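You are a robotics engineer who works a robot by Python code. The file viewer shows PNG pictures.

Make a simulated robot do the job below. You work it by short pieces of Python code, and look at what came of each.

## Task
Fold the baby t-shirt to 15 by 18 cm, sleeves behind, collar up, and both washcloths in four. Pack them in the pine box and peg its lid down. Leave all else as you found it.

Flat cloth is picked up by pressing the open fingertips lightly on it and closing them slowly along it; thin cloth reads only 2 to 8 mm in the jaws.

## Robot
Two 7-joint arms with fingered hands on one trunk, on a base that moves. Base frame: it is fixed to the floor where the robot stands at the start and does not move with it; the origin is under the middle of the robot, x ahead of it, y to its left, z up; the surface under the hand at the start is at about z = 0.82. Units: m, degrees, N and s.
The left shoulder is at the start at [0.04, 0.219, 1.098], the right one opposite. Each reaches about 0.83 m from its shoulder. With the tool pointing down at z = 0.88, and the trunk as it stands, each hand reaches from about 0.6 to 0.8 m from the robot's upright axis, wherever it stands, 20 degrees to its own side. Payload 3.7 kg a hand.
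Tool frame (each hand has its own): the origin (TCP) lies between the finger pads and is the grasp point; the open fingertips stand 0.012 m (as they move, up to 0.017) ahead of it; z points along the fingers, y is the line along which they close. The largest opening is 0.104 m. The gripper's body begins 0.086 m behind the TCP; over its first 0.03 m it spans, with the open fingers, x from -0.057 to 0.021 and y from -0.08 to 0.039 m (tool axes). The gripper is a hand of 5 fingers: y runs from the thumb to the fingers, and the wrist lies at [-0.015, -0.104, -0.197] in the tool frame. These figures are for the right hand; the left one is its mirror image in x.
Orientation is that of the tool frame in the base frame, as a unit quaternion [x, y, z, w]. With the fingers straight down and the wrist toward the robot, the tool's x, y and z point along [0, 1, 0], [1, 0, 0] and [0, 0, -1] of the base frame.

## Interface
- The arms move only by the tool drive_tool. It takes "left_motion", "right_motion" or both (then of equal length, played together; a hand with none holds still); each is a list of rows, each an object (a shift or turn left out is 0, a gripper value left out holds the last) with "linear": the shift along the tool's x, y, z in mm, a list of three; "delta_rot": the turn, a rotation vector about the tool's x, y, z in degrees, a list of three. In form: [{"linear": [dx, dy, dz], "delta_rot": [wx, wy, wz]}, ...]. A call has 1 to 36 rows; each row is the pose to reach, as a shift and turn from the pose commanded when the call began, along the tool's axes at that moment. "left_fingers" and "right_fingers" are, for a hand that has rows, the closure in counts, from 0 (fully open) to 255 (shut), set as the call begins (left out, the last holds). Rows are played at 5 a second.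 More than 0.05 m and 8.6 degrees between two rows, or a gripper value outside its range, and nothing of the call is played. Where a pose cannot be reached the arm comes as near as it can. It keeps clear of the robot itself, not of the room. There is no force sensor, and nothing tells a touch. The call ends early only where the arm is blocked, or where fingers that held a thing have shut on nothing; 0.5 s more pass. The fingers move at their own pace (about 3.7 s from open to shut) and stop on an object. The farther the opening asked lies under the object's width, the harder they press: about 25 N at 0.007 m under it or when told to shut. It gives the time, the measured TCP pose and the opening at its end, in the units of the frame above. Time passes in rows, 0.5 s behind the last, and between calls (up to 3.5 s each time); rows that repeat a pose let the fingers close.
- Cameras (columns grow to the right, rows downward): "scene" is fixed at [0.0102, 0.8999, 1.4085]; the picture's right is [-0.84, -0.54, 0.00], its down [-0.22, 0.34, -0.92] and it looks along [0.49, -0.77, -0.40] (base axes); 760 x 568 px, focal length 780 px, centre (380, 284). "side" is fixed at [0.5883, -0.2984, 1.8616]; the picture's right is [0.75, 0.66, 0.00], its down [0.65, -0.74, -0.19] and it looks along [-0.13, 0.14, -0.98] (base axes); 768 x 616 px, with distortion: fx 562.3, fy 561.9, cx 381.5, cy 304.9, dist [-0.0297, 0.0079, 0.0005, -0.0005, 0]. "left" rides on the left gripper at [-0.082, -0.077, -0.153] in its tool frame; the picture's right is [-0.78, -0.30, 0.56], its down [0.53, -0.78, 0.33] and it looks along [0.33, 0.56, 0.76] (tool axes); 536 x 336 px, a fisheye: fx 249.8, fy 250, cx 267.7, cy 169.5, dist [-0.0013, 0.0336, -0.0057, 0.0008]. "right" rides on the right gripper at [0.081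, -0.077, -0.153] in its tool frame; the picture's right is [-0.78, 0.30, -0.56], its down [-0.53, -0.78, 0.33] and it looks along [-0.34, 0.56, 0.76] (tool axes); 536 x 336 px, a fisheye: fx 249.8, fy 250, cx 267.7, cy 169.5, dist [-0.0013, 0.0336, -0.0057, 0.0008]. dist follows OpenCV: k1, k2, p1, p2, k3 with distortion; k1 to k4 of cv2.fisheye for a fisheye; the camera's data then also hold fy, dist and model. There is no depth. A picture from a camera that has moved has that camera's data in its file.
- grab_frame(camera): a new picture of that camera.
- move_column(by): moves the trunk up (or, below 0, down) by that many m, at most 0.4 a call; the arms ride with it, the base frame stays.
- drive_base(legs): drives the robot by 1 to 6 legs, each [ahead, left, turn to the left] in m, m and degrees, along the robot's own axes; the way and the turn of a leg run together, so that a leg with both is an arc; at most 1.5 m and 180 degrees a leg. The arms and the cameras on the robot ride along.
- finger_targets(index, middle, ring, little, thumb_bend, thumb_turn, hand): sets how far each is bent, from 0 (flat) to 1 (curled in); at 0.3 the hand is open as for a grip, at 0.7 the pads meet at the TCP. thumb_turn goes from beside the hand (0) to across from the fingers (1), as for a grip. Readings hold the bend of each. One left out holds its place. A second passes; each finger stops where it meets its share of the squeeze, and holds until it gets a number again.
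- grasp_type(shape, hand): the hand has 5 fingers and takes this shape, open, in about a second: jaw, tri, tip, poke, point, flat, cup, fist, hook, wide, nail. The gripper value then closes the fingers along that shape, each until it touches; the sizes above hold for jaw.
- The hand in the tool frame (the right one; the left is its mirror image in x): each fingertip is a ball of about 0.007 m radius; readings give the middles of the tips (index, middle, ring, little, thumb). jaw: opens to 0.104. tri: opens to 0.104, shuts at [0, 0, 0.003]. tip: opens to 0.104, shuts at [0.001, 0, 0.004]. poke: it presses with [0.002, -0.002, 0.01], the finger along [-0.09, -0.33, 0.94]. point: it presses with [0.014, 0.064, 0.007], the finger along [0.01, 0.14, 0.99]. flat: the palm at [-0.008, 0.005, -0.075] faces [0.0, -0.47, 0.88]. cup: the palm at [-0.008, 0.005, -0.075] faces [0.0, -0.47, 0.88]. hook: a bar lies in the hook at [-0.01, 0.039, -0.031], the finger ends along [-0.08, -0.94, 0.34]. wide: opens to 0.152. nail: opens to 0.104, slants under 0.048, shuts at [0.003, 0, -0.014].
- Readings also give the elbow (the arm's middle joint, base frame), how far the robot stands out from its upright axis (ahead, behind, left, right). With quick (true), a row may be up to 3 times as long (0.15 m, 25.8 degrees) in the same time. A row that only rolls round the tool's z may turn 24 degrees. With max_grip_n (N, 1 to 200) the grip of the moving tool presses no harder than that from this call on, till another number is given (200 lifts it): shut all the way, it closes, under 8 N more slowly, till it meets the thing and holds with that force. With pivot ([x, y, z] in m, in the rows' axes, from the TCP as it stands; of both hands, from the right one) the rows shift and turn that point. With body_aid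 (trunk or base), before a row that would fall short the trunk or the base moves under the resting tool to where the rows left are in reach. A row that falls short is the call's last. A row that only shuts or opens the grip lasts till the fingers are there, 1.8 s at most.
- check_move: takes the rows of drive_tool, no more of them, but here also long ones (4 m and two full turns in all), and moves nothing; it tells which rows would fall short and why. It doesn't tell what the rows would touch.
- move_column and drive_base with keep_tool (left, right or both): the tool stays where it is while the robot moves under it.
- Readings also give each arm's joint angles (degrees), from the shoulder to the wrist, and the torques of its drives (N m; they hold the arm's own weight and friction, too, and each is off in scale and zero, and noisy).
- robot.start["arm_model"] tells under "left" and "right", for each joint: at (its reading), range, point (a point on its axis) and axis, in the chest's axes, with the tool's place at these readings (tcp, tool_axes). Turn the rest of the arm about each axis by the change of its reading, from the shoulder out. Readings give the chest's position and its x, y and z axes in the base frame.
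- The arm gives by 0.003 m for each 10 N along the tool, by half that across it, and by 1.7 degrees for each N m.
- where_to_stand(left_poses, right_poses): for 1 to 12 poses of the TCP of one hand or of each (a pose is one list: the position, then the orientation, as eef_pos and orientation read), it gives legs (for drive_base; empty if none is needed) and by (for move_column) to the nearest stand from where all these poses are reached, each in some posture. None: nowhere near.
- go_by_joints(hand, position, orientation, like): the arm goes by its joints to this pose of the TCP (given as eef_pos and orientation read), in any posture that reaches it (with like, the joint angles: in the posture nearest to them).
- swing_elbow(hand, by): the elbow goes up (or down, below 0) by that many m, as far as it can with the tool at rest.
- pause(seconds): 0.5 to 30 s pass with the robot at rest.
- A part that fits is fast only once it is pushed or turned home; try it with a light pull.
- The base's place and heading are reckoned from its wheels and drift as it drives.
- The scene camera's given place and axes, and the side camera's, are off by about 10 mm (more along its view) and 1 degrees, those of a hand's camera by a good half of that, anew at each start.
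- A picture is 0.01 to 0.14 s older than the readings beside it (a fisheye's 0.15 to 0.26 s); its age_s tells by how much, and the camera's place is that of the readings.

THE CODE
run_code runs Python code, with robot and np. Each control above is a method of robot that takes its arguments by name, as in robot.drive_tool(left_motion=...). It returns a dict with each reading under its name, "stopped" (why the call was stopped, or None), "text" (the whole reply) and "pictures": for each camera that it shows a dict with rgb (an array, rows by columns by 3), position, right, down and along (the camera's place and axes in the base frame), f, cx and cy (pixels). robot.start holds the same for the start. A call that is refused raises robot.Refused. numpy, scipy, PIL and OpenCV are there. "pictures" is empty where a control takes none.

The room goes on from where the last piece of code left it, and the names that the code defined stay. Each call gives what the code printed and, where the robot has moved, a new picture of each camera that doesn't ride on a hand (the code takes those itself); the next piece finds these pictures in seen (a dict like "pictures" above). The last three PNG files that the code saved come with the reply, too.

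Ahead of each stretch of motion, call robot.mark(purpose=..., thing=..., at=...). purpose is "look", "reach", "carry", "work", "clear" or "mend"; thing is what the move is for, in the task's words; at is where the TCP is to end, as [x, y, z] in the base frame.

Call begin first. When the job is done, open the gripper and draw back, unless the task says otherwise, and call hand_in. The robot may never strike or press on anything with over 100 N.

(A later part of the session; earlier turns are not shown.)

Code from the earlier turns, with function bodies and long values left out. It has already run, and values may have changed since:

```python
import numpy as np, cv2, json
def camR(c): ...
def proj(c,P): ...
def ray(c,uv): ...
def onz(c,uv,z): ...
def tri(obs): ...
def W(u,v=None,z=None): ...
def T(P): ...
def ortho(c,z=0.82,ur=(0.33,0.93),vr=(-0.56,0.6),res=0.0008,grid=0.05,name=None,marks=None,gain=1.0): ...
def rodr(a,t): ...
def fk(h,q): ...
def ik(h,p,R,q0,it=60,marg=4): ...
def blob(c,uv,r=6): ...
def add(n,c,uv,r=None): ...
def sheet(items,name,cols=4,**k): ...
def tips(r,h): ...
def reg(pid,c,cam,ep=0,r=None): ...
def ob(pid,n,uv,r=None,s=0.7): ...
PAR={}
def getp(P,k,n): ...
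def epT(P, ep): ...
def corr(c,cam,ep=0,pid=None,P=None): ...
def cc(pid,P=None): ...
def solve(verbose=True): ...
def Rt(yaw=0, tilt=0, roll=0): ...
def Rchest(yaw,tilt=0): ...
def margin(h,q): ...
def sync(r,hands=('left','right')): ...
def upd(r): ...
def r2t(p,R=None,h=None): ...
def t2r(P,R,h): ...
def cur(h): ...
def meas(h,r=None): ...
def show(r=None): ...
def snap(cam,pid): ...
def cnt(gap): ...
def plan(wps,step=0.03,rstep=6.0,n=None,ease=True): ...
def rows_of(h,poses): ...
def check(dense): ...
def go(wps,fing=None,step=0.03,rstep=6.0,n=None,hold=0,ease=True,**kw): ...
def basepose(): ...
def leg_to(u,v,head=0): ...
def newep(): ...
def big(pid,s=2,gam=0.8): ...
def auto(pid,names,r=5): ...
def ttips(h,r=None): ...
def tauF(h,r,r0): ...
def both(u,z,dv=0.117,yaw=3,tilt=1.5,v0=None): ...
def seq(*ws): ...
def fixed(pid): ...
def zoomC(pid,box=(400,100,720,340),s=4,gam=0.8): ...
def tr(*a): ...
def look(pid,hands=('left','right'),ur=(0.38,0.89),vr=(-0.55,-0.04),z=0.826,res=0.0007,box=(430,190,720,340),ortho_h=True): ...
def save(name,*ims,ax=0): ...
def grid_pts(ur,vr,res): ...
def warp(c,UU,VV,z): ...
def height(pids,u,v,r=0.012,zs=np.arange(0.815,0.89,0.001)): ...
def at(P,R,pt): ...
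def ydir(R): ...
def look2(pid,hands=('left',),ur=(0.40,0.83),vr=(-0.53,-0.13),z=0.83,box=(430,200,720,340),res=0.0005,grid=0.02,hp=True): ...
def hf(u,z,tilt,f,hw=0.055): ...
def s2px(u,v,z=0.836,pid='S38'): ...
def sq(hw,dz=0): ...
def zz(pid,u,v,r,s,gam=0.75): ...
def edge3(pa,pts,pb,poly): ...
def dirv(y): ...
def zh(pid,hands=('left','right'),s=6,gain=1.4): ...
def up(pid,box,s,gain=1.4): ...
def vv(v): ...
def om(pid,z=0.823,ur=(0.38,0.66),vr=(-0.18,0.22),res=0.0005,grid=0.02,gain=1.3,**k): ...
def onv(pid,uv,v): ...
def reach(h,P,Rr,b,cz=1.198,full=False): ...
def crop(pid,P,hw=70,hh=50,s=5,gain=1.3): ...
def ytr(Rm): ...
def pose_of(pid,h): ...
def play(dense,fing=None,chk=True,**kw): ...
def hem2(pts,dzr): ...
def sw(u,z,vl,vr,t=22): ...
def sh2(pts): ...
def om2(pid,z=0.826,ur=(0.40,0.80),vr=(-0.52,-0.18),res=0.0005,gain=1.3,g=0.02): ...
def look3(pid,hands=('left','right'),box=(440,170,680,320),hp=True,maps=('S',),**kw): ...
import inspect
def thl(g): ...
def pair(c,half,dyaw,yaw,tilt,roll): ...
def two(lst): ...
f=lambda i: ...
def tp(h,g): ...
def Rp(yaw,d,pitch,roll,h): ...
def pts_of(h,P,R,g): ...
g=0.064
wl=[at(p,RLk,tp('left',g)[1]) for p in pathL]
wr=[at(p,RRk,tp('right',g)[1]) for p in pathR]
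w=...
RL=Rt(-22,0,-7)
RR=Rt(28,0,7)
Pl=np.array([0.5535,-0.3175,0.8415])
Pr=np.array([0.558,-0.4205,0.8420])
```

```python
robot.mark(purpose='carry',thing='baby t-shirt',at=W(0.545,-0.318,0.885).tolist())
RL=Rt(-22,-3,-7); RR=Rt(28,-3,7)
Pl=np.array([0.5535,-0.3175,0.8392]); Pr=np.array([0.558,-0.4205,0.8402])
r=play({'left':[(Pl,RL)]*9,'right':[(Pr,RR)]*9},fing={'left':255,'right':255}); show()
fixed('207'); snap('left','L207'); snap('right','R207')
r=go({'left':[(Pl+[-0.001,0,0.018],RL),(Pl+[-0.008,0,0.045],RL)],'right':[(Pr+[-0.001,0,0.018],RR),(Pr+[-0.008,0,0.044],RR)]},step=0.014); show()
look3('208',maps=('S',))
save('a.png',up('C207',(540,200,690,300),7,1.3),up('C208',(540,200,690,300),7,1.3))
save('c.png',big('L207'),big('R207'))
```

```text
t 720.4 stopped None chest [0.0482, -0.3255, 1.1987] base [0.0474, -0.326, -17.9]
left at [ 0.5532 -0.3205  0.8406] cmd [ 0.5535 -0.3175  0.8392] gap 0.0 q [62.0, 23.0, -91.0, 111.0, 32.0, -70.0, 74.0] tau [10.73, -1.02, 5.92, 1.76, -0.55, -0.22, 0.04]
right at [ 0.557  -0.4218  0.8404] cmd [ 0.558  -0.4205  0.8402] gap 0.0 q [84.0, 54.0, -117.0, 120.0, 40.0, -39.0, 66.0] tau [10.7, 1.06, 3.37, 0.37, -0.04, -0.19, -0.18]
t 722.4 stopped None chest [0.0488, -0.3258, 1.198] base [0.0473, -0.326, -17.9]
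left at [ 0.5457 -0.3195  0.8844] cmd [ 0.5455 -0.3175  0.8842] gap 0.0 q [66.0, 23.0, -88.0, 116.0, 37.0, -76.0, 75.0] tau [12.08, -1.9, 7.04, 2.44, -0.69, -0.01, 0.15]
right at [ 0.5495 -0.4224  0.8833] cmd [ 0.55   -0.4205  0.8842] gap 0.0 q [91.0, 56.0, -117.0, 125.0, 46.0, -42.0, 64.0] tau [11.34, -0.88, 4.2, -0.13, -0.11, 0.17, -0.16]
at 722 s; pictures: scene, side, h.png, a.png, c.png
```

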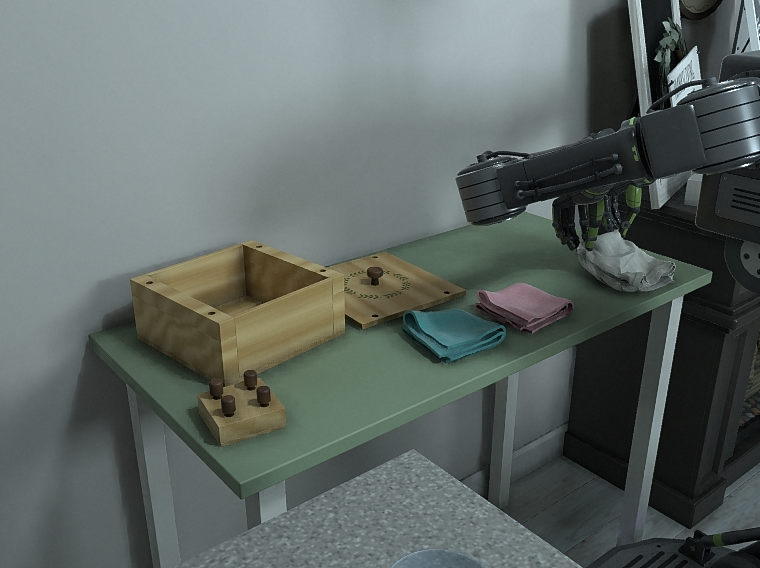

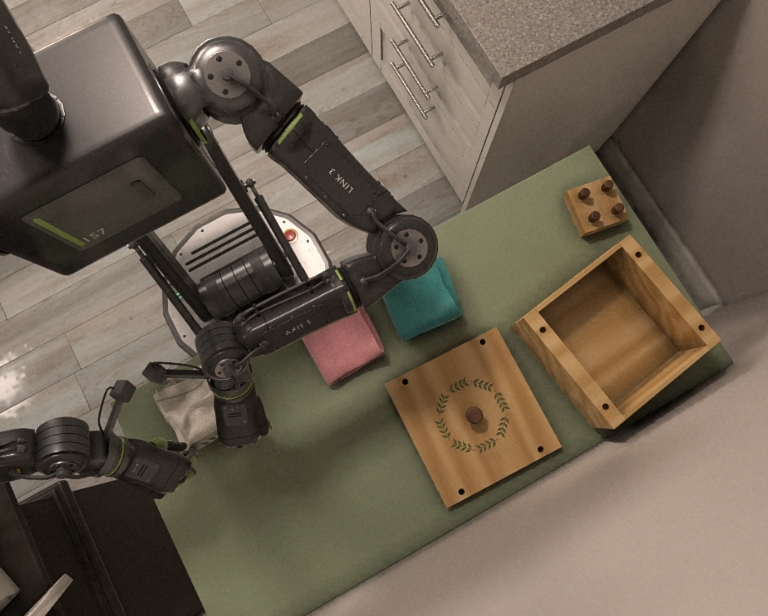

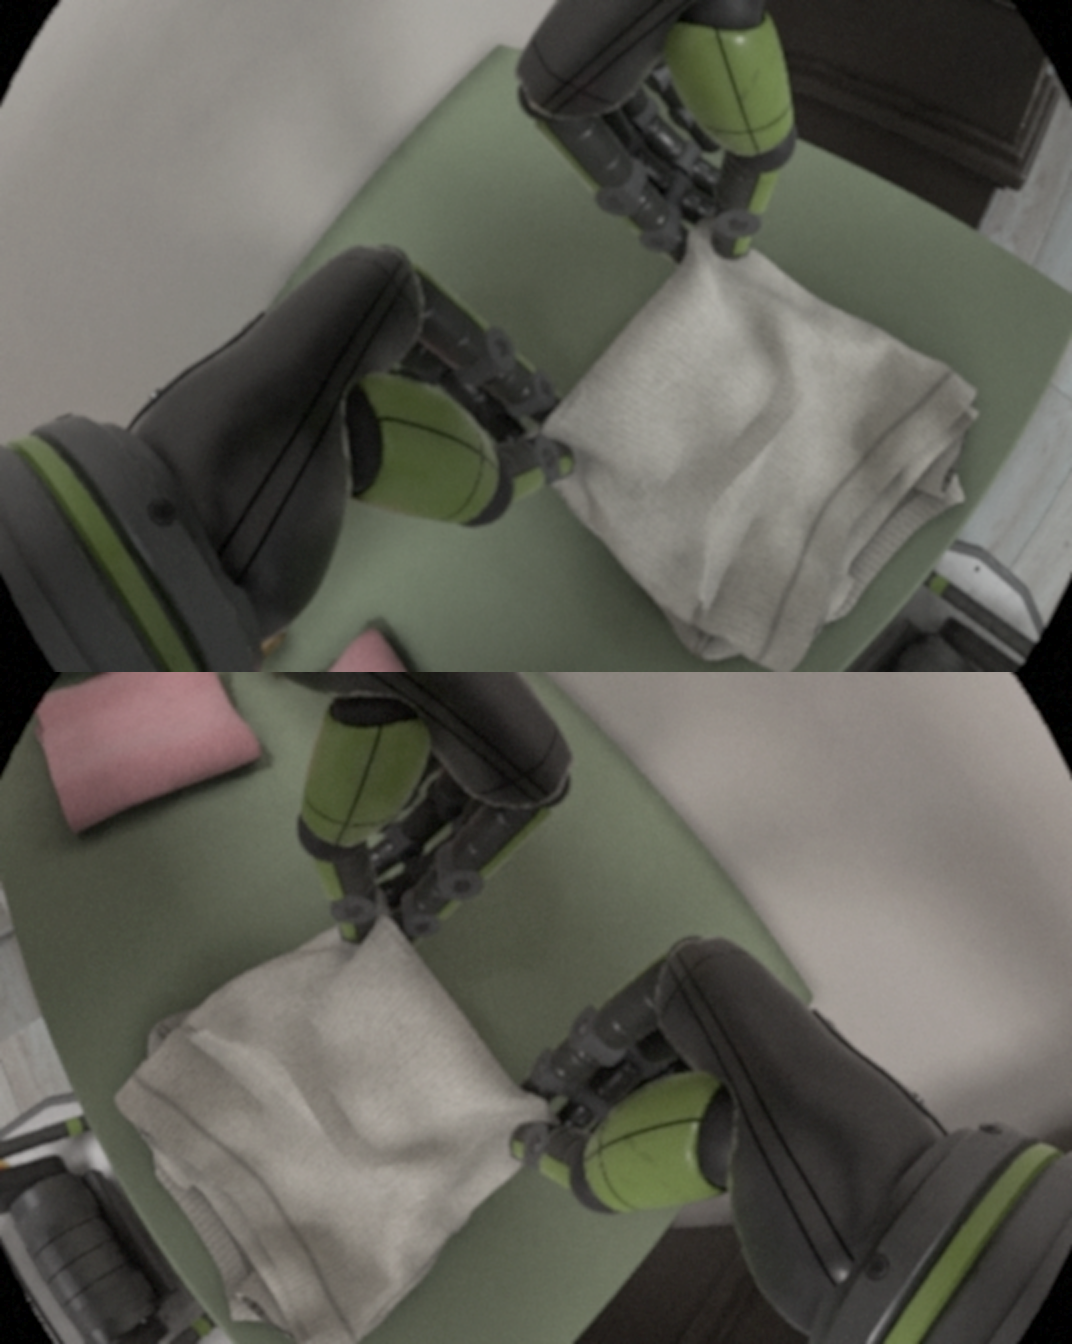

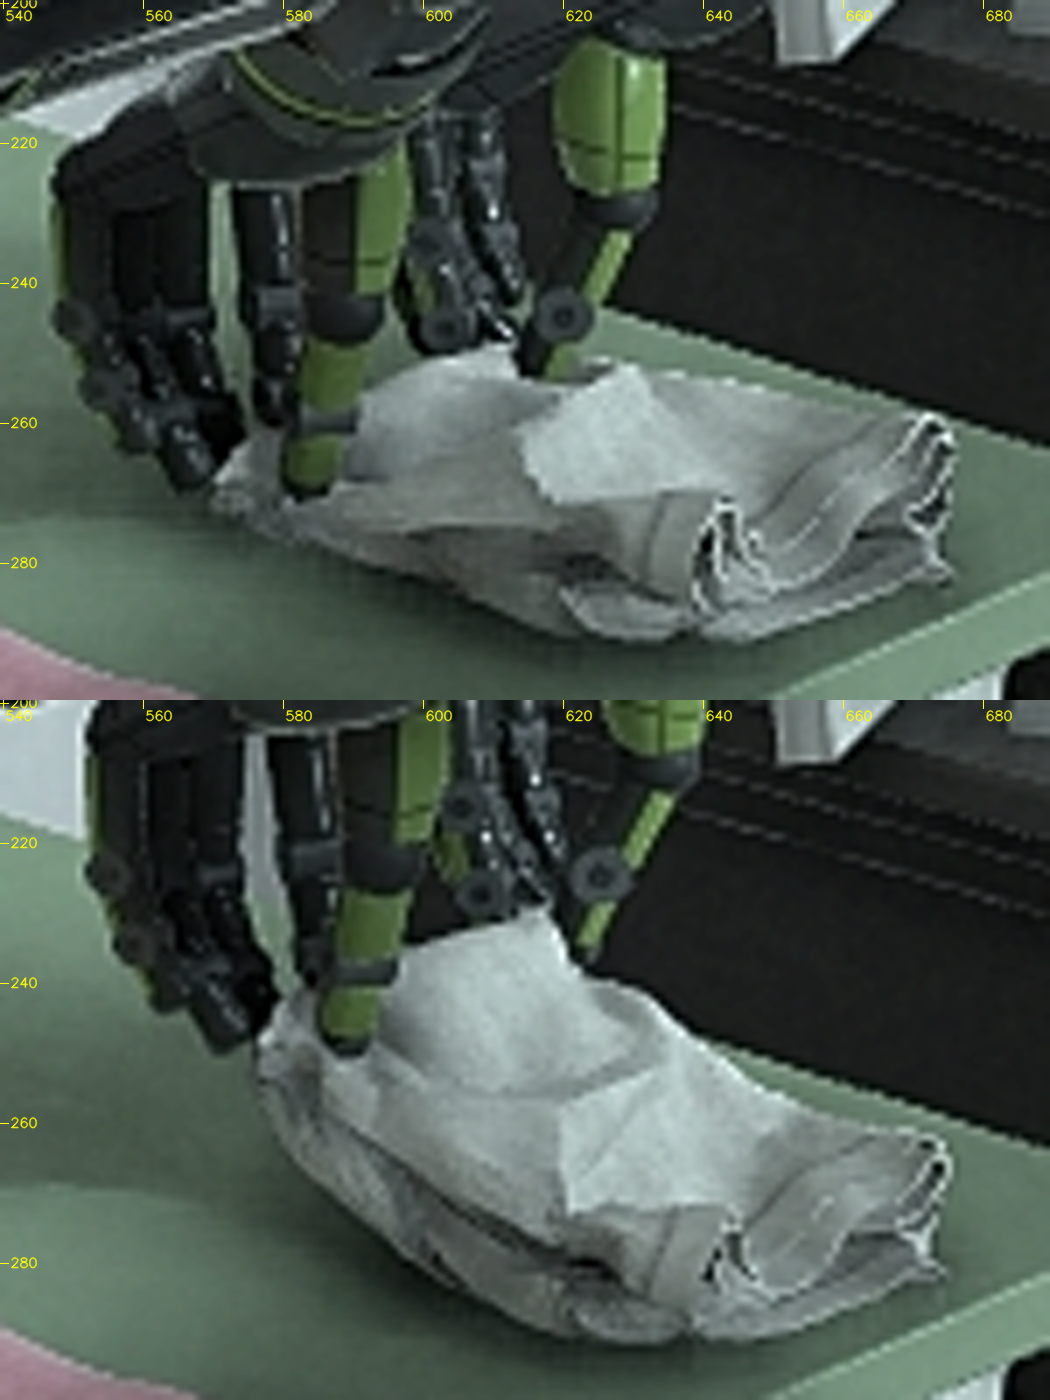

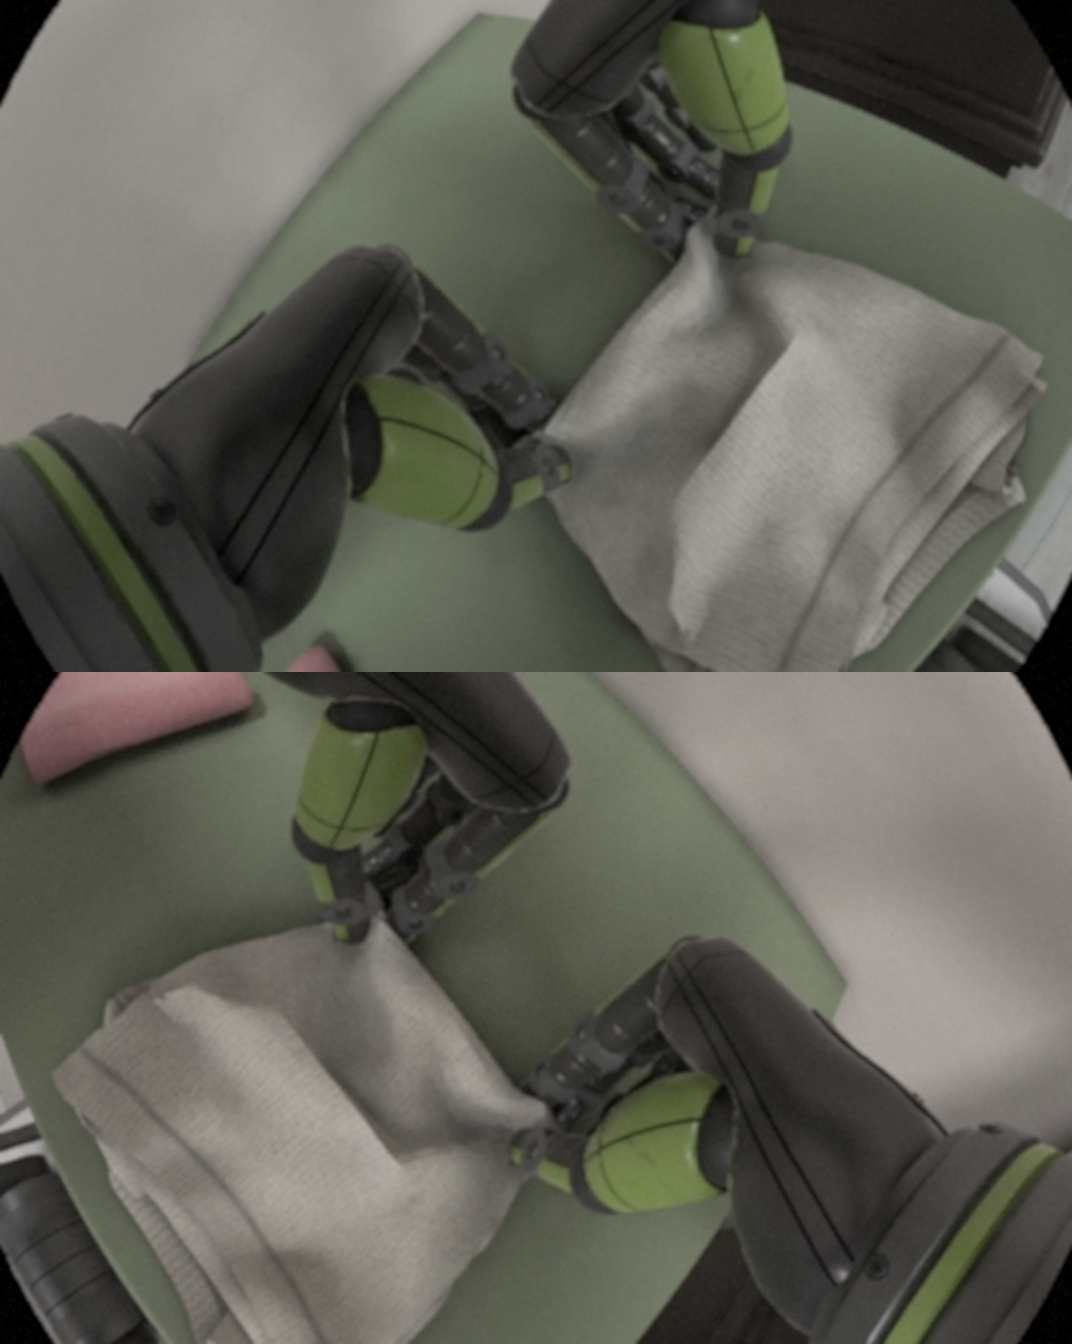

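```python
def two2(lst,half=0.0515,d=25,roll=7):
    out={'left':[],'right':[]}
    for c,yaw,pitch in lst:
        s=np.array([-np.sin(np.radians(yaw)),np.cos(np.radians(yaw)),0]); c=np.array(c,float)
        out['left'].append((c+s*half,Rp(yaw,d,pitch,roll,'left'))); out['right'].append((c-s*half,Rp(yaw,d,pitch,roll,'right')))
    return out
robot.mark(purpose='carry',thing='baby t-shirt',at=W(0.58,-0.30,1.08).tolist())
w=two2([((0.53,-0.369,0.94),3,-2),((0.525,-0.368,1.00),2,2),((0.56,-0.36,1.06),0,8)])
d=plan(w,step=0.022); print(check(d)); r=play(d); show()
look3('209',maps=('S',),box=(480,60,720,320))
```

```text
every row is in reach
left fingertips at the last pose, as now bent (base frame): [[0.426, -0.491, 1.058], [0.439, -0.476, 1.058], [0.447, -0.461, 1.059], [0.458, -0.451, 1.071], [0.42, -0.477, 1.057]]
right fingertips at the last pose, as now bent (base frame): [[0.405, -0.571, 1.054], [0.401, -0.59, 1.052], [0.401, -0.604, 1.056], [0.403, -0.62, 1.067], [0.387, -0.578, 1.053]]
t 726.0 stopped None chest [0.0486, -0.3257, 1.1986] base [0.0473, -0.326, -17.9]
left at [ 0.56   -0.3116  1.0604] cmd [ 0.56   -0.3085  1.06  ] gap 0.0 q [83.0, 24.0, -74.0, 125.0, 51.0, -88.0, 71.0] tau [11.88, -0.83, 7.26, 0.08, -0.86, 0.05, 0.13]
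right at [ 0.559  -0.4141  1.0592] cmd [ 0.56   -0.4115  1.06  ] gap 0.0 q [113.0, 61.0, -106.0, 136.0, 65.0, -56.0, 62.0] tau [9.96, -2.63, 4.57, -2.26, -0.39, 0.19, -0.1]
at 726 s; pictures: scene, side, a.png, c.png, h.png
```

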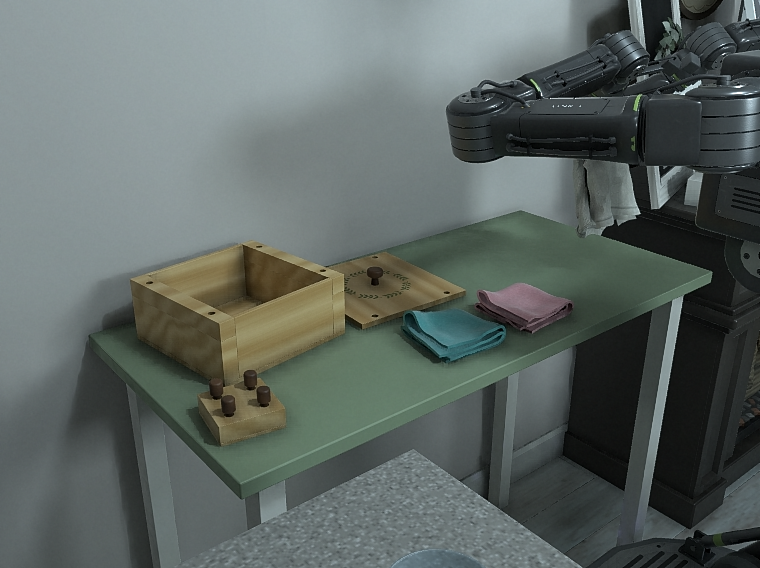

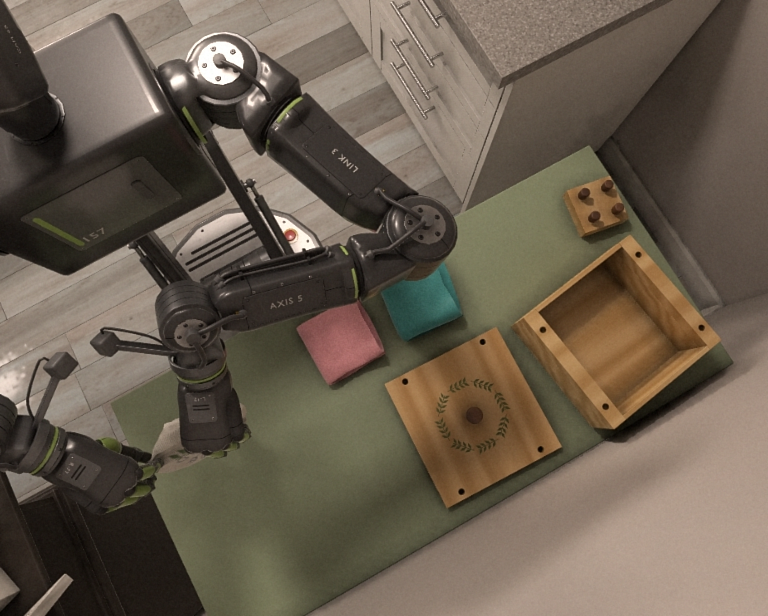

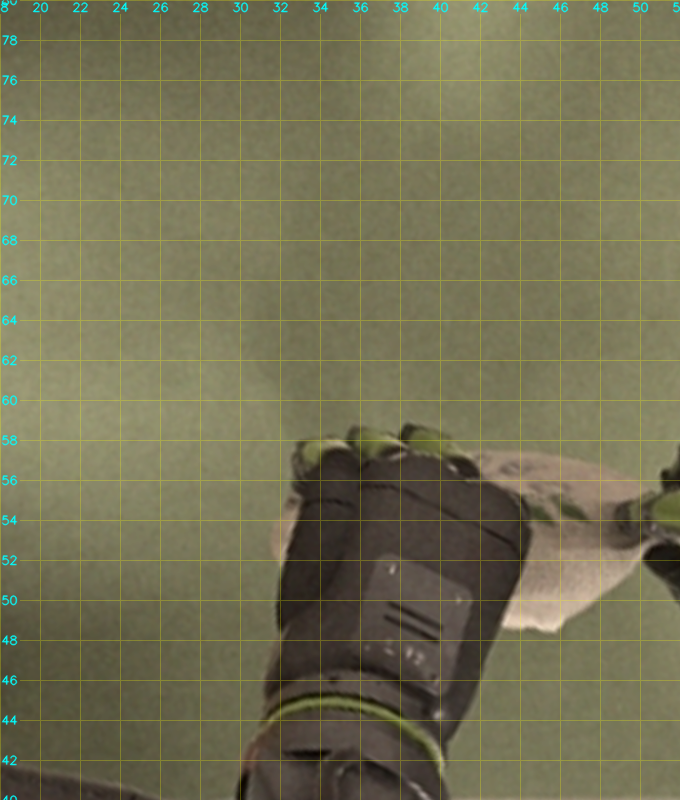

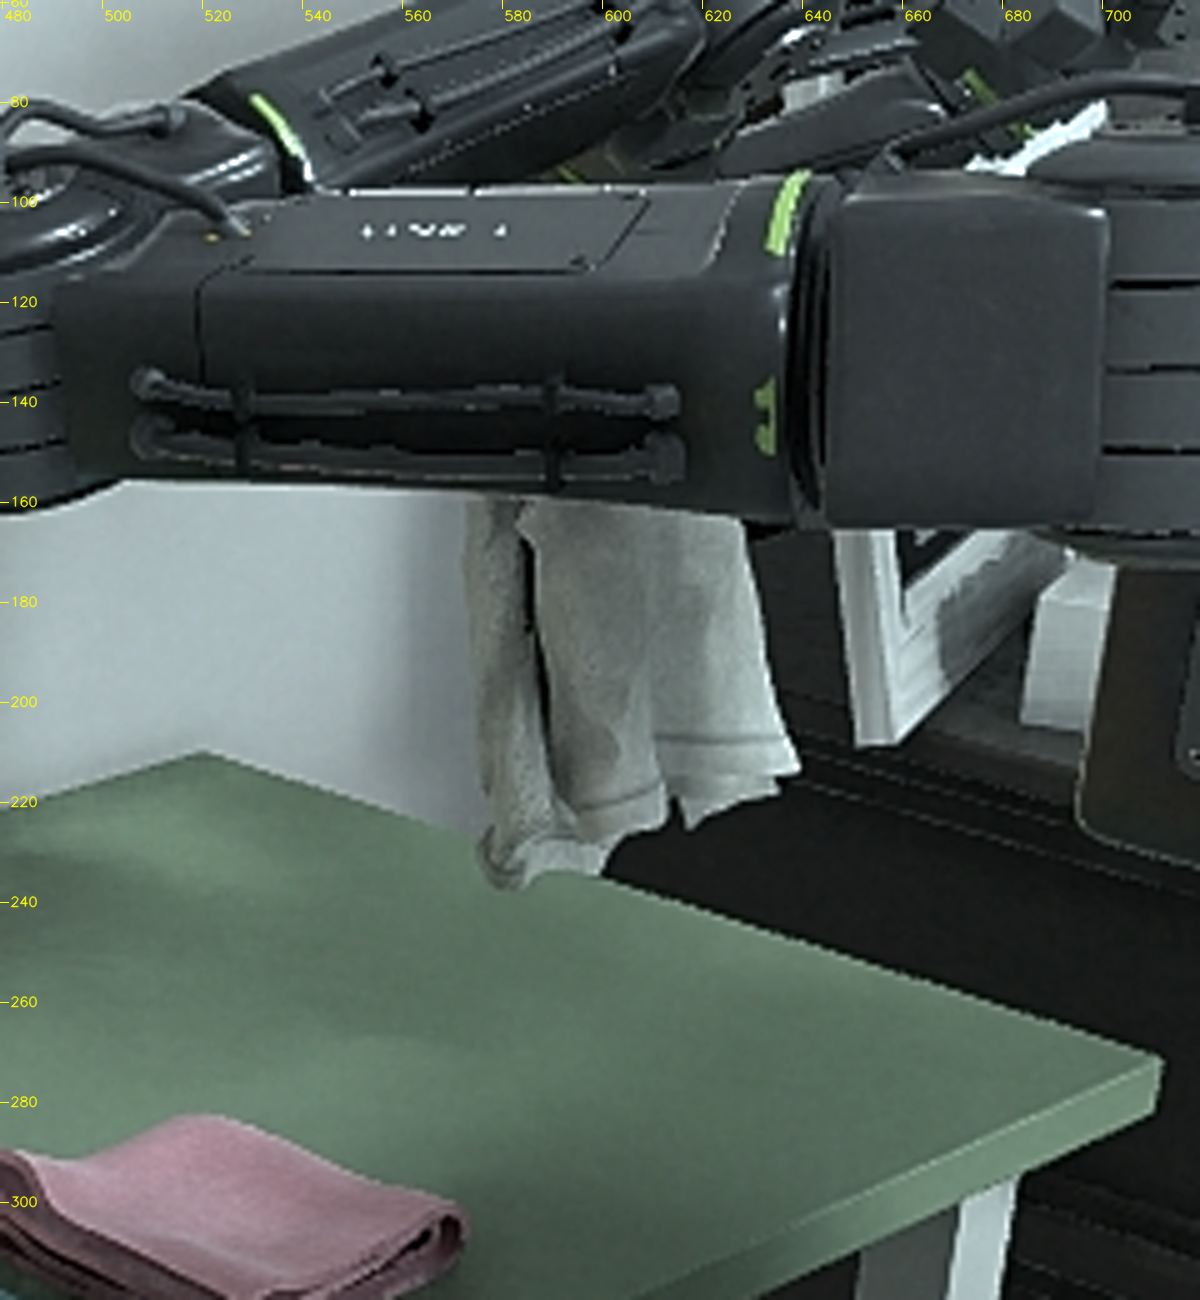

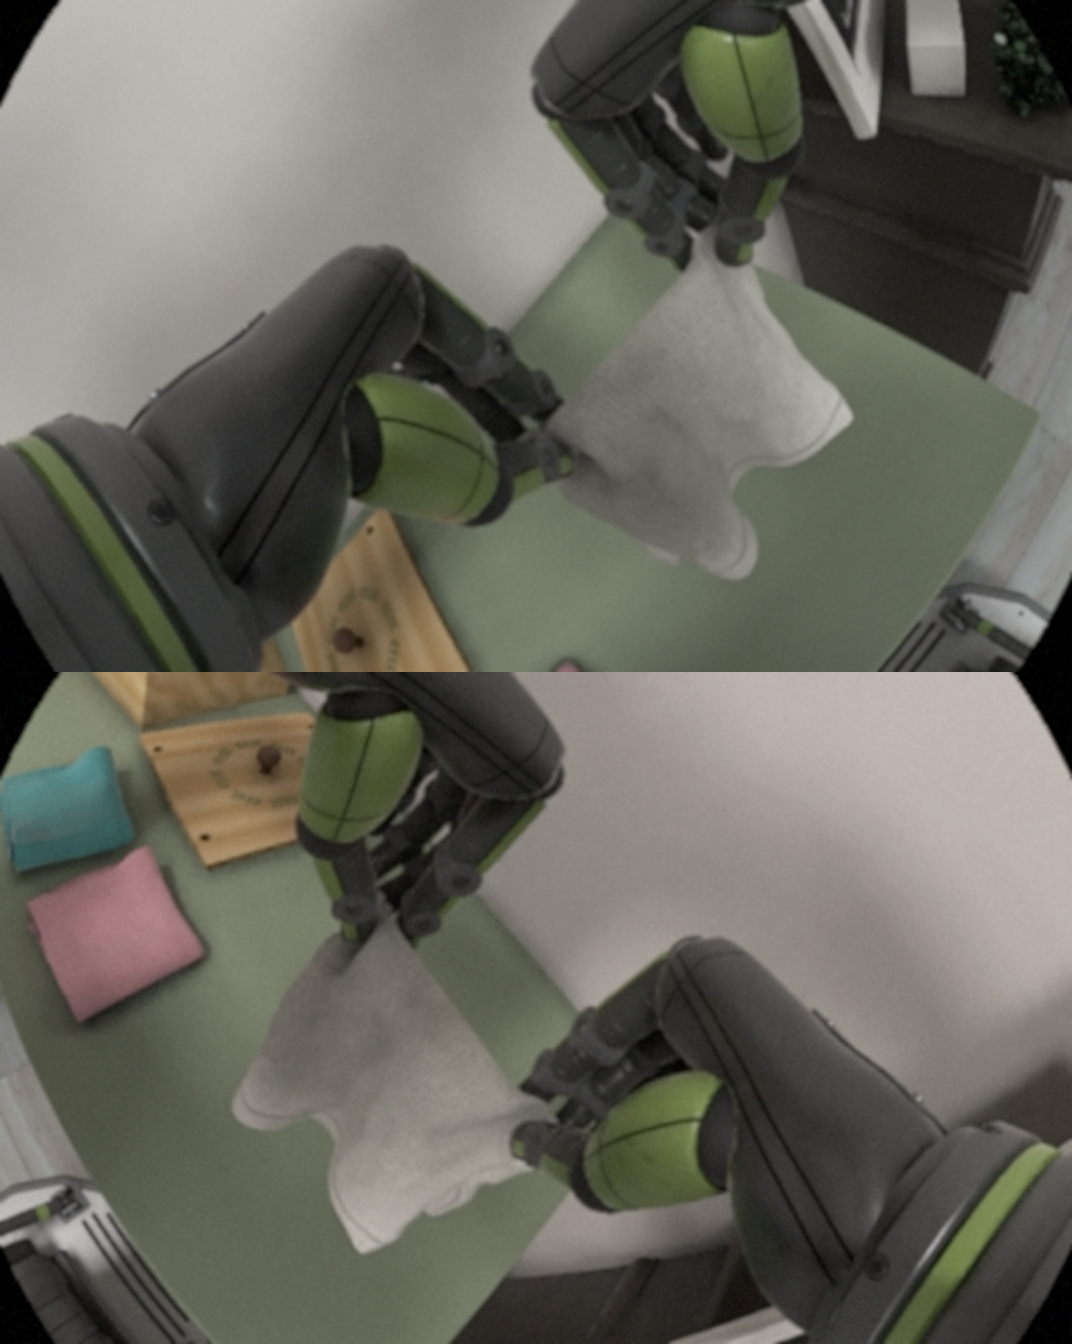

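```python
def toolmap(pid,h,x0,yr=(-0.12,0.08),zr=(-0.15,0.03),res=0.00025):
    P,R=cur(h); P=W(*meas(h)); c=cc(pid)
    ys=np.arange(yr[0],yr[1],res); zs=np.arange(zr[0],zr[1],res)
    Y,Zz=np.meshgrid(ys,zs); pts=P+np.stack([np.full_like(Y,x0),Y,Zz],-1).reshape(-1,3)@R.T
    uv=np.array(proj(c,pts)).reshape(len(zs),len(ys),2).astype(np.float32)
    im=np.clip(cv2.remap(c['rgb'],uv[...,0],uv[...,1],cv2.INTER_CUBIC)*1.5,0,255).astype(np.uint8)
    for y in np.arange(yr[0],yr[1],0.02):
        X=int((y-yr[0])/res); cv2.line(im,(X,0),(X,im.shape[0]),(255,255,0),1); cv2.putText(im,'%d'%round(y*100),(X+2,12),0,0.45,(0,255,255),1)
    for z in np.arange(zr[0]+0.01,zr[1],0.02):
        X=int((z-zr[0])/res); cv2.line(im,(0,X),(im.shape[1],X),(255,255,0),1); cv2.putText(im,'%d'%round(z*100),(2,X-2),0,0.45,(0,255,255),1)
    return im
save('a.png',toolmap('L209','right',0.005),toolmap('R209','left',-0.005),ax=1)
for n,a,b in [('hem L lobe',(372,285),(119,220)),('hem R lobe',(425,208),(182,289)),('valley',(368,240),(167,226))]:
    print(n,end=' '); tr(('L209',a),('R209',b))
print('collar side'); tr(('C209',(581,237)),('L209',(327,277)))
tr(('C209',(639,213)),('L209',(425,208)),('R209',(182,289)))
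```

```text
hem L lobe [ 0.499  -0.3138  0.9113] [[-0.8, -0.8], [-0.9, 0.6]]
hem R lobe [ 0.5066 -0.4228  0.9035] [[-1.2, -1.1], [-1.2, 0.9]]
valley [ 0.5452 -0.3518  0.8983] [[-2.0, -2.2], [-2.5, 1.5]]
collar side
[ 0.5415 -0.2874  0.9083] [[-3.1, -1.6], [5.0, 1.2]]
[ 0.5008 -0.4162  0.935 ] [[0.9, 0.4], [-0.7, -3.1], [-2.5, -1.5]]
at 726 s; pictures: a.png
```

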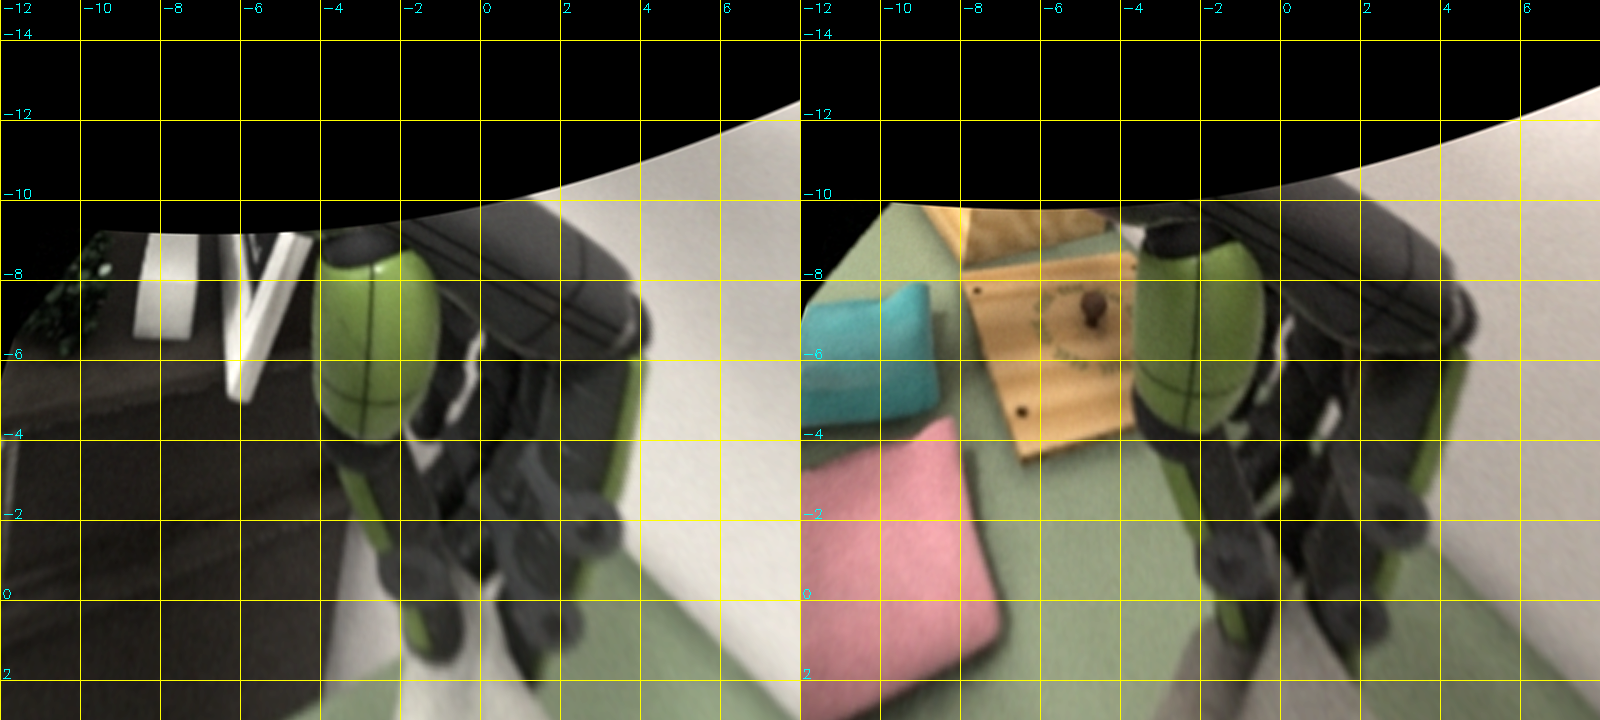

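```python
BY=8.5
bu=np.array([np.cos(np.radians(BY)),np.sin(np.radians(BY)),0]); bv=np.array([-bu[1],bu[0],0])
BC=np.mean([T(PAR[('pt',n)]) for n in ('bNL','bFL','bFR','bNR')],0); print(BC)
def B(s,t,z): 
    p=BC+bu*(s-0.1065)+bv*t; return np.array([p[0],p[1],z])
for s,z,pitch in [(0.195,1.12,15),(0.195,1.0,15),(0.12,0.94,0),(0.038,0.872,-12)]:
    w=two2([(B(s,0,z),BY,pitch)],half=0.0505,d=32,roll=2)
    for h in w: print(s,h,reach(h,*w[h][0],(0.19,0.10,12),full=True))
w=two2([((0.62,-0.30,1.10),0,11),((0.675,-0.235,1.13),-2,14)],half=0.0515,d=28,roll=5)
d=plan(w,step=0.025); print(check(d))
print({j:robot.start['arm_model']['left']['joints'][j]['range'] for j in range(7)} if 'joints' in robot.start['arm_model']['left'] else robot.start['arm_model']['left'].keys())
```

```text
[0.7269 0.3189 0.9246]
0.195 left (array([ 94.,  37., -80.,  75.,  82., -54.,   3.]), 0.0, array([0.409, 0.548, 1.224]))
0.195 right (array([ 97.,   9., -83.,  67.,  63., -59.,  33.]), 0.0, array([ 0.591, -0.073,  1.239]))
0.195 left (array([ 83.,  38., -84.,  78.,  74., -41.,   6.]), 0.0, array([0.403, 0.553, 1.169]))
0.195 right (array([ 84.,  10., -86.,  69.,  49., -52.,  40.]), 0.0, array([ 0.593, -0.079,  1.168]))
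0.12 left (array([ 79.,  42., -85.,  85.,  79., -50.,  10.]), 0.0, array([0.385, 0.566, 1.155]))
0.12 right (array([ 80.,  13., -87.,  77.,  58., -58.,  43.]), 0.0, array([ 0.591, -0.092,  1.148]))
0.038 left (array([ 73.,  46., -88.,  93.,  79., -53.,  14.]), 0.0, array([0.361, 0.579, 1.132]))
0.038 right (array([ 74.,  15., -89.,  84.,  61., -60.,  49.]), 0.0, array([ 0.583, -0.105,  1.111]))
every row is in reach
left fingertips at the last pose, as now bent (base frame): [[0.576, -0.409, 1.128], [0.59, -0.395, 1.129], [0.599, -0.381, 1.132], [0.609, -0.371, 1.145], [0.571, -0.394, 1.127]]
right fingertips at the last pose, as now bent (base frame): [[0.552, -0.488, 1.125], [0.549, -0.508, 1.124], [0.547, -0.521, 1.129], [0.549, -0.536, 1.141], [0.534, -0.495, 1.123]]
dict_keys(['at', 'range', 'point', 'axis', 'slides', 'tcp', 'tool_axes'])
at 726 s; pictures: scene, side
```

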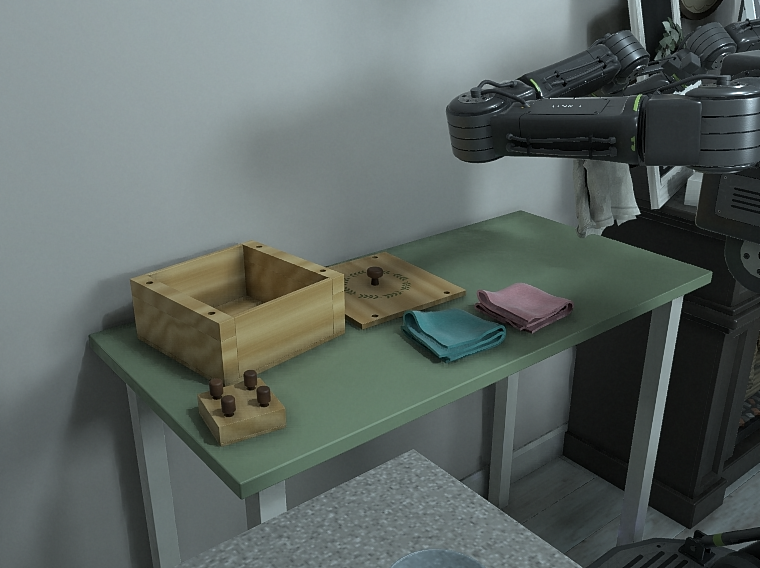

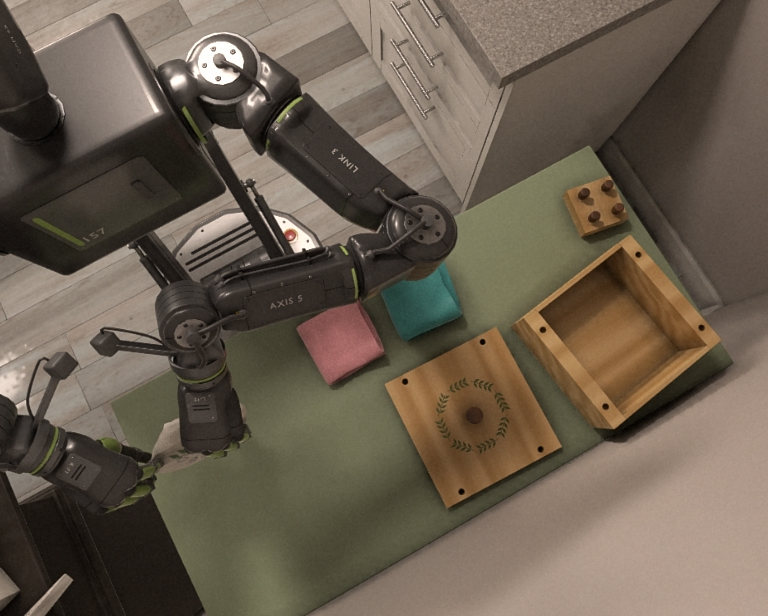

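```python
print(T(onz(cc('S209'),(722,304),0.1)),T(onz(cc('S209'),(612,138),0.1)),T(onz(cc('S209'),(720,0),0.91)),T(onz(cc('S209'),(498,83),0.91)))
print(robot.start['arm_model']['left']['range'])
print(leg_to(0.19,0.10,12))
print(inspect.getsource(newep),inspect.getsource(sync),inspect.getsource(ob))
```

```text
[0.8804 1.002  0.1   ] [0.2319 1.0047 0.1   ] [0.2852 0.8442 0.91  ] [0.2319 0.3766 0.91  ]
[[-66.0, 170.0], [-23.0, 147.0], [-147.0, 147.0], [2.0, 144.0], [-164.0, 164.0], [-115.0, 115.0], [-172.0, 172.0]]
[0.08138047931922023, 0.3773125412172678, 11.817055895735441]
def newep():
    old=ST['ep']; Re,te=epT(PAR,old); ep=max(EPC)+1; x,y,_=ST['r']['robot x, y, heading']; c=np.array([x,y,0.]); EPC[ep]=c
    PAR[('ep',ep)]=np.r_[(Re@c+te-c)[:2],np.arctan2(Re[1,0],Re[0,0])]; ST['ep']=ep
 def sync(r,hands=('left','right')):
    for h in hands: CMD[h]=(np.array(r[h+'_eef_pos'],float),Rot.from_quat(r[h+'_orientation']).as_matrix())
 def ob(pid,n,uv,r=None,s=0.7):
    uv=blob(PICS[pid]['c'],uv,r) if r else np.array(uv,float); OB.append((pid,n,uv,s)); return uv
at 726 s; pictures: none, as the robot has not moved
```

```python
robot.mark(purpose='carry',thing='baby t-shirt',at=W(0.69,0.32,1.13).tolist())
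r=play(d)
r=upd(robot.drive_base(legs=[leg_to(0.19,0.10,12)])); newep(); sync(r); show()
fixed('210'); snap('left','L210'); snap('right','R210')
save('h.png',big('L210'),big('R210'))
for pid in ('L210','R210'):
    print(pid,{n:np.round(np.array(proj(cc(pid),PAR[('pt',n)])).ravel()).tolist() for n in 'lNR lNL lFR lFL bNR bNL bFL bFR'.split()})
```

```text
t 731.8 stopped None chest [0.2072, 0.0326, 1.1984] base [0.2039, 0.0313, -5.8]
left at [0.6838 0.3096 1.1299] cmd [0.6838 0.3096 1.1299] gap 0.0 q [86.0, 42.0, -65.0, 110.0, 65.0, -73.0, 36.0] tau [12.91, 0.15, 7.8, -0.33, -0.8, 0.41, 0.14]
right at [0.7008 0.2087 1.1294] cmd [0.7008 0.2087 1.1294] gap 0.0 q [115.0, 29.0, -101.0, 107.0, 68.0, -57.0, 63.0] tau [14.8, 0.46, 5.01, -2.94, -0.59, -0.15, -0.08]
L210 {'lNR': [527.0, 139.0], 'lNL': [479.0, 210.0], 'lFR': [436.0, 96.0], 'lFL': [393.0, 148.0], 'bNR': [427.0, 217.0], 'bNL': [327.0, 342.0], 'bFL': [270.0, 272.0], 'bFR': [347.0, 172.0]}
R210 {'lNR': [206.0, 417.0], 'lNL': [153.0, 343.0], 'lFR': [282.0, 345.0], 'lFL': [244.0, 284.0], 'bNR': [159.0, 285.0], 'bNL': [81.0, 155.0], 'bFL': [163.0, 128.0], 'bFR': [232.0, 228.0]}
at 732 s; pictures: scene, side, h.png
```

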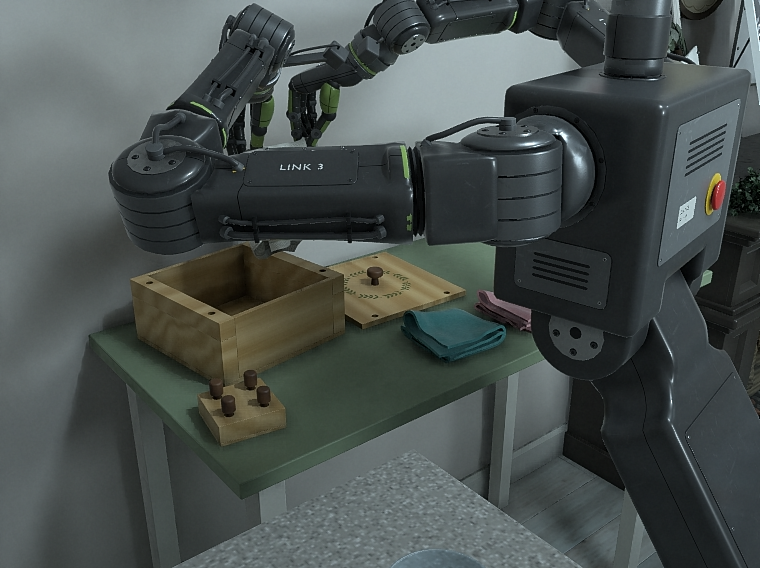

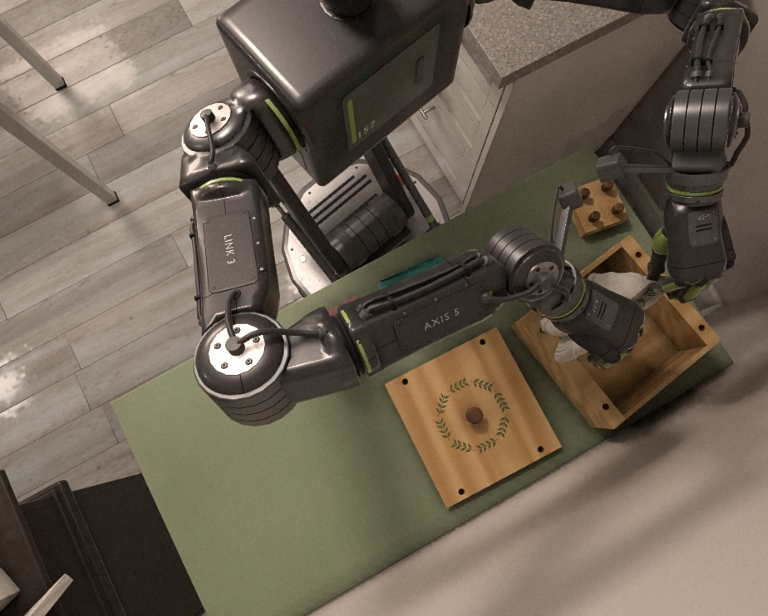

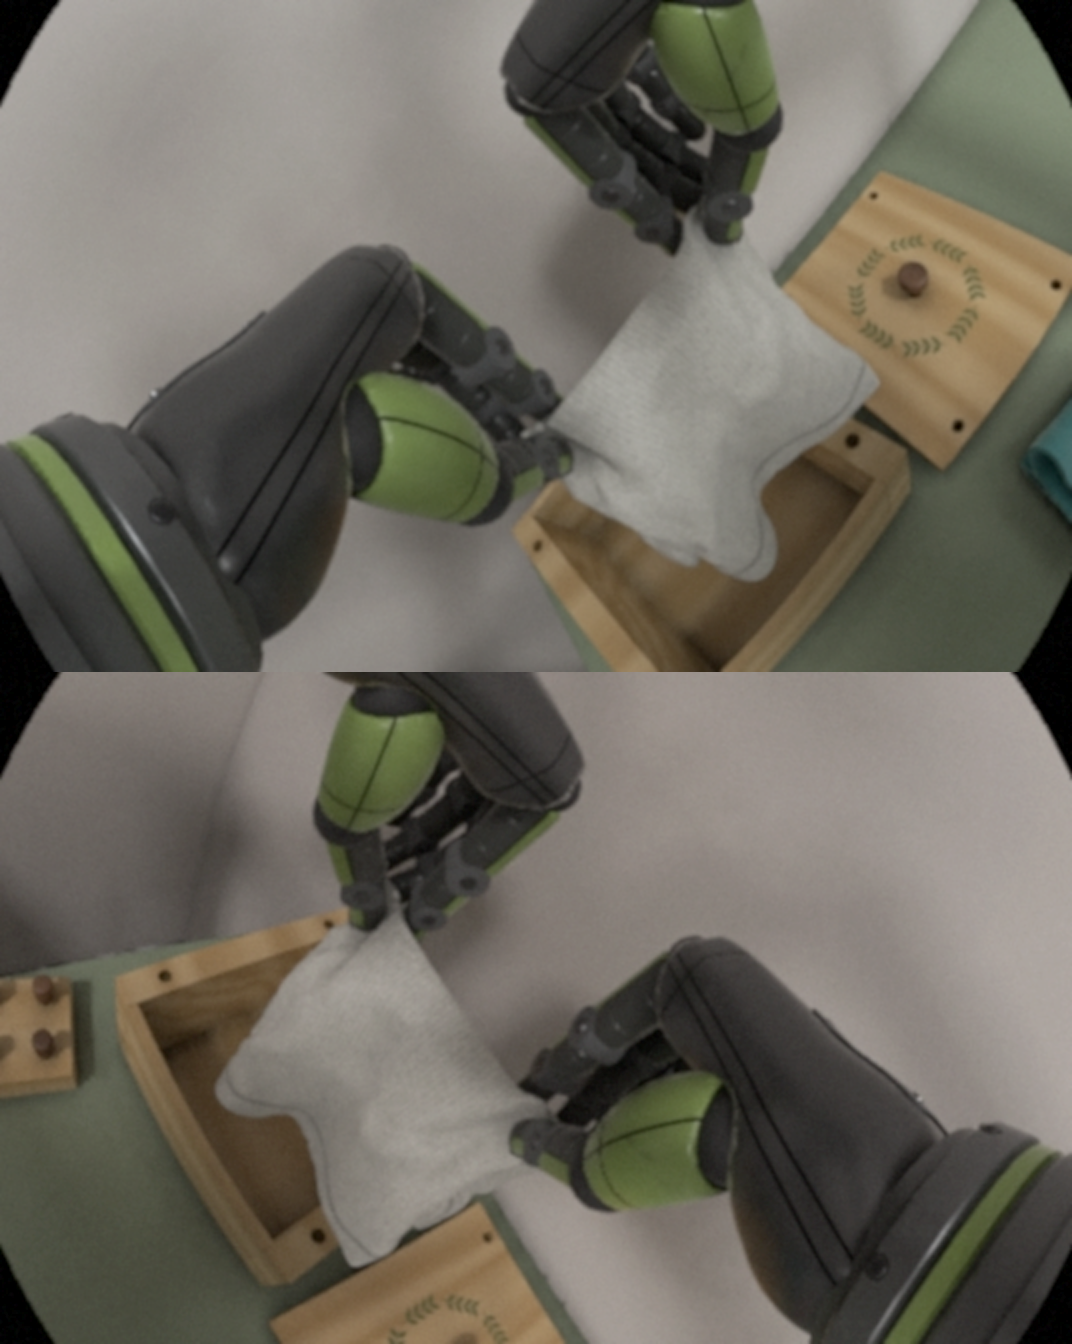

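```python
for pid,n,uv in [('L210','lNR',(528,142)),('L210','lNL',(479,213)),('L210','lFR',(437,98)),('L210','bNR',(426,220)),('L210','bFL',(269,273)),('R210','bNL',(82,152)),('R210','bFL',(164,126)),('R210','bNR',(159,282)),('R210','lFL',(244,283))]:
    print(pid,n,ob(pid,n,uv,r=4))
solve(False); show()
for pid in ('L210','R210'):
    print(pid,{n:np.round(np.array(proj(cc(pid),PAR[('pt',n)])).ravel(),1).tolist() for n in 'lNR lNL lFR lFL bNR bNL bFL bFR'.split()})
print({n:T(PAR[('pt',n)]) for n in 'lNR lNL lFR lFL bNR bNL bFL bFR'.split()})
save('a.png',up('C210',(200,120,380,290),6,1.3))
```

```text
L210 lNR [527.6775 141.9557]
L210 lNL [478.6458 212.5942]
L210 lFR [436.3903  97.5266]
L210 bNR [425.6936 220.0179]
L210 bFL [268.4243 272.6026]
R210 bNL [ 81.712  151.5607]
R210 bFL [163.8277 125.702 ]
R210 bNR [158.6407 281.5863]
R210 lFL [243.1558 282.3497]
t 731.8 stopped None chest [0.2072, 0.0326, 1.1984] base [0.2039, 0.0313, -5.8]
left at [0.6826 0.3054 1.13  ] cmd [0.6826 0.3054 1.13  ] gap 0.0 q [86.0, 42.0, -65.0, 110.0, 65.0, -73.0, 36.0] tau [12.91, 0.15, 7.8, -0.33, -0.8, 0.41, 0.14]
right at [0.7004 0.2045 1.1293] cmd [0.7004 0.2045 1.1293] gap 0.0 q [115.0, 29.0, -101.0, 107.0, 68.0, -57.0, 63.0] tau [14.8, 0.46, 5.01, -2.94, -0.59, -0.15, -0.08]
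L210 {'lNR': [527.7, 142.0], 'lNL': [478.4, 212.5], 'lFR': [436.4, 97.3], 'lFL': [392.4, 149.5], 'bNR': [425.6, 220.0], 'bNL': [324.3, 343.3], 'bFL': [268.6, 272.6], 'bFR': [345.7, 174.0]}
R210 {'lNR': [204.3, 415.1], 'lNL': [152.0, 340.3], 'lFR': [281.0, 343.6], 'lFL': [243.3, 282.3], 'bNR': [158.4, 281.6], 'bNL': [81.6, 151.6], 'bFL': [163.9, 125.8], 'bFR': [231.1, 225.6]}
{'lNR': array([ 0.6253, -0.0388,  0.8334]), 'lNL': array([0.6305, 0.1206, 0.8333]), 'lFR': array([ 0.8398, -0.0448,  0.8333]), 'lFL': array([0.8448, 0.1146, 0.8333]), 'bNR': array([0.6645, 0.2007, 0.9247]), 'bNL': array([0.6321, 0.4133, 0.9247]), 'bFL': array([0.7895, 0.4372, 0.9247]), 'bFR': array([0.8215, 0.2246, 0.9247])}
at 732 s; pictures: a.png
```

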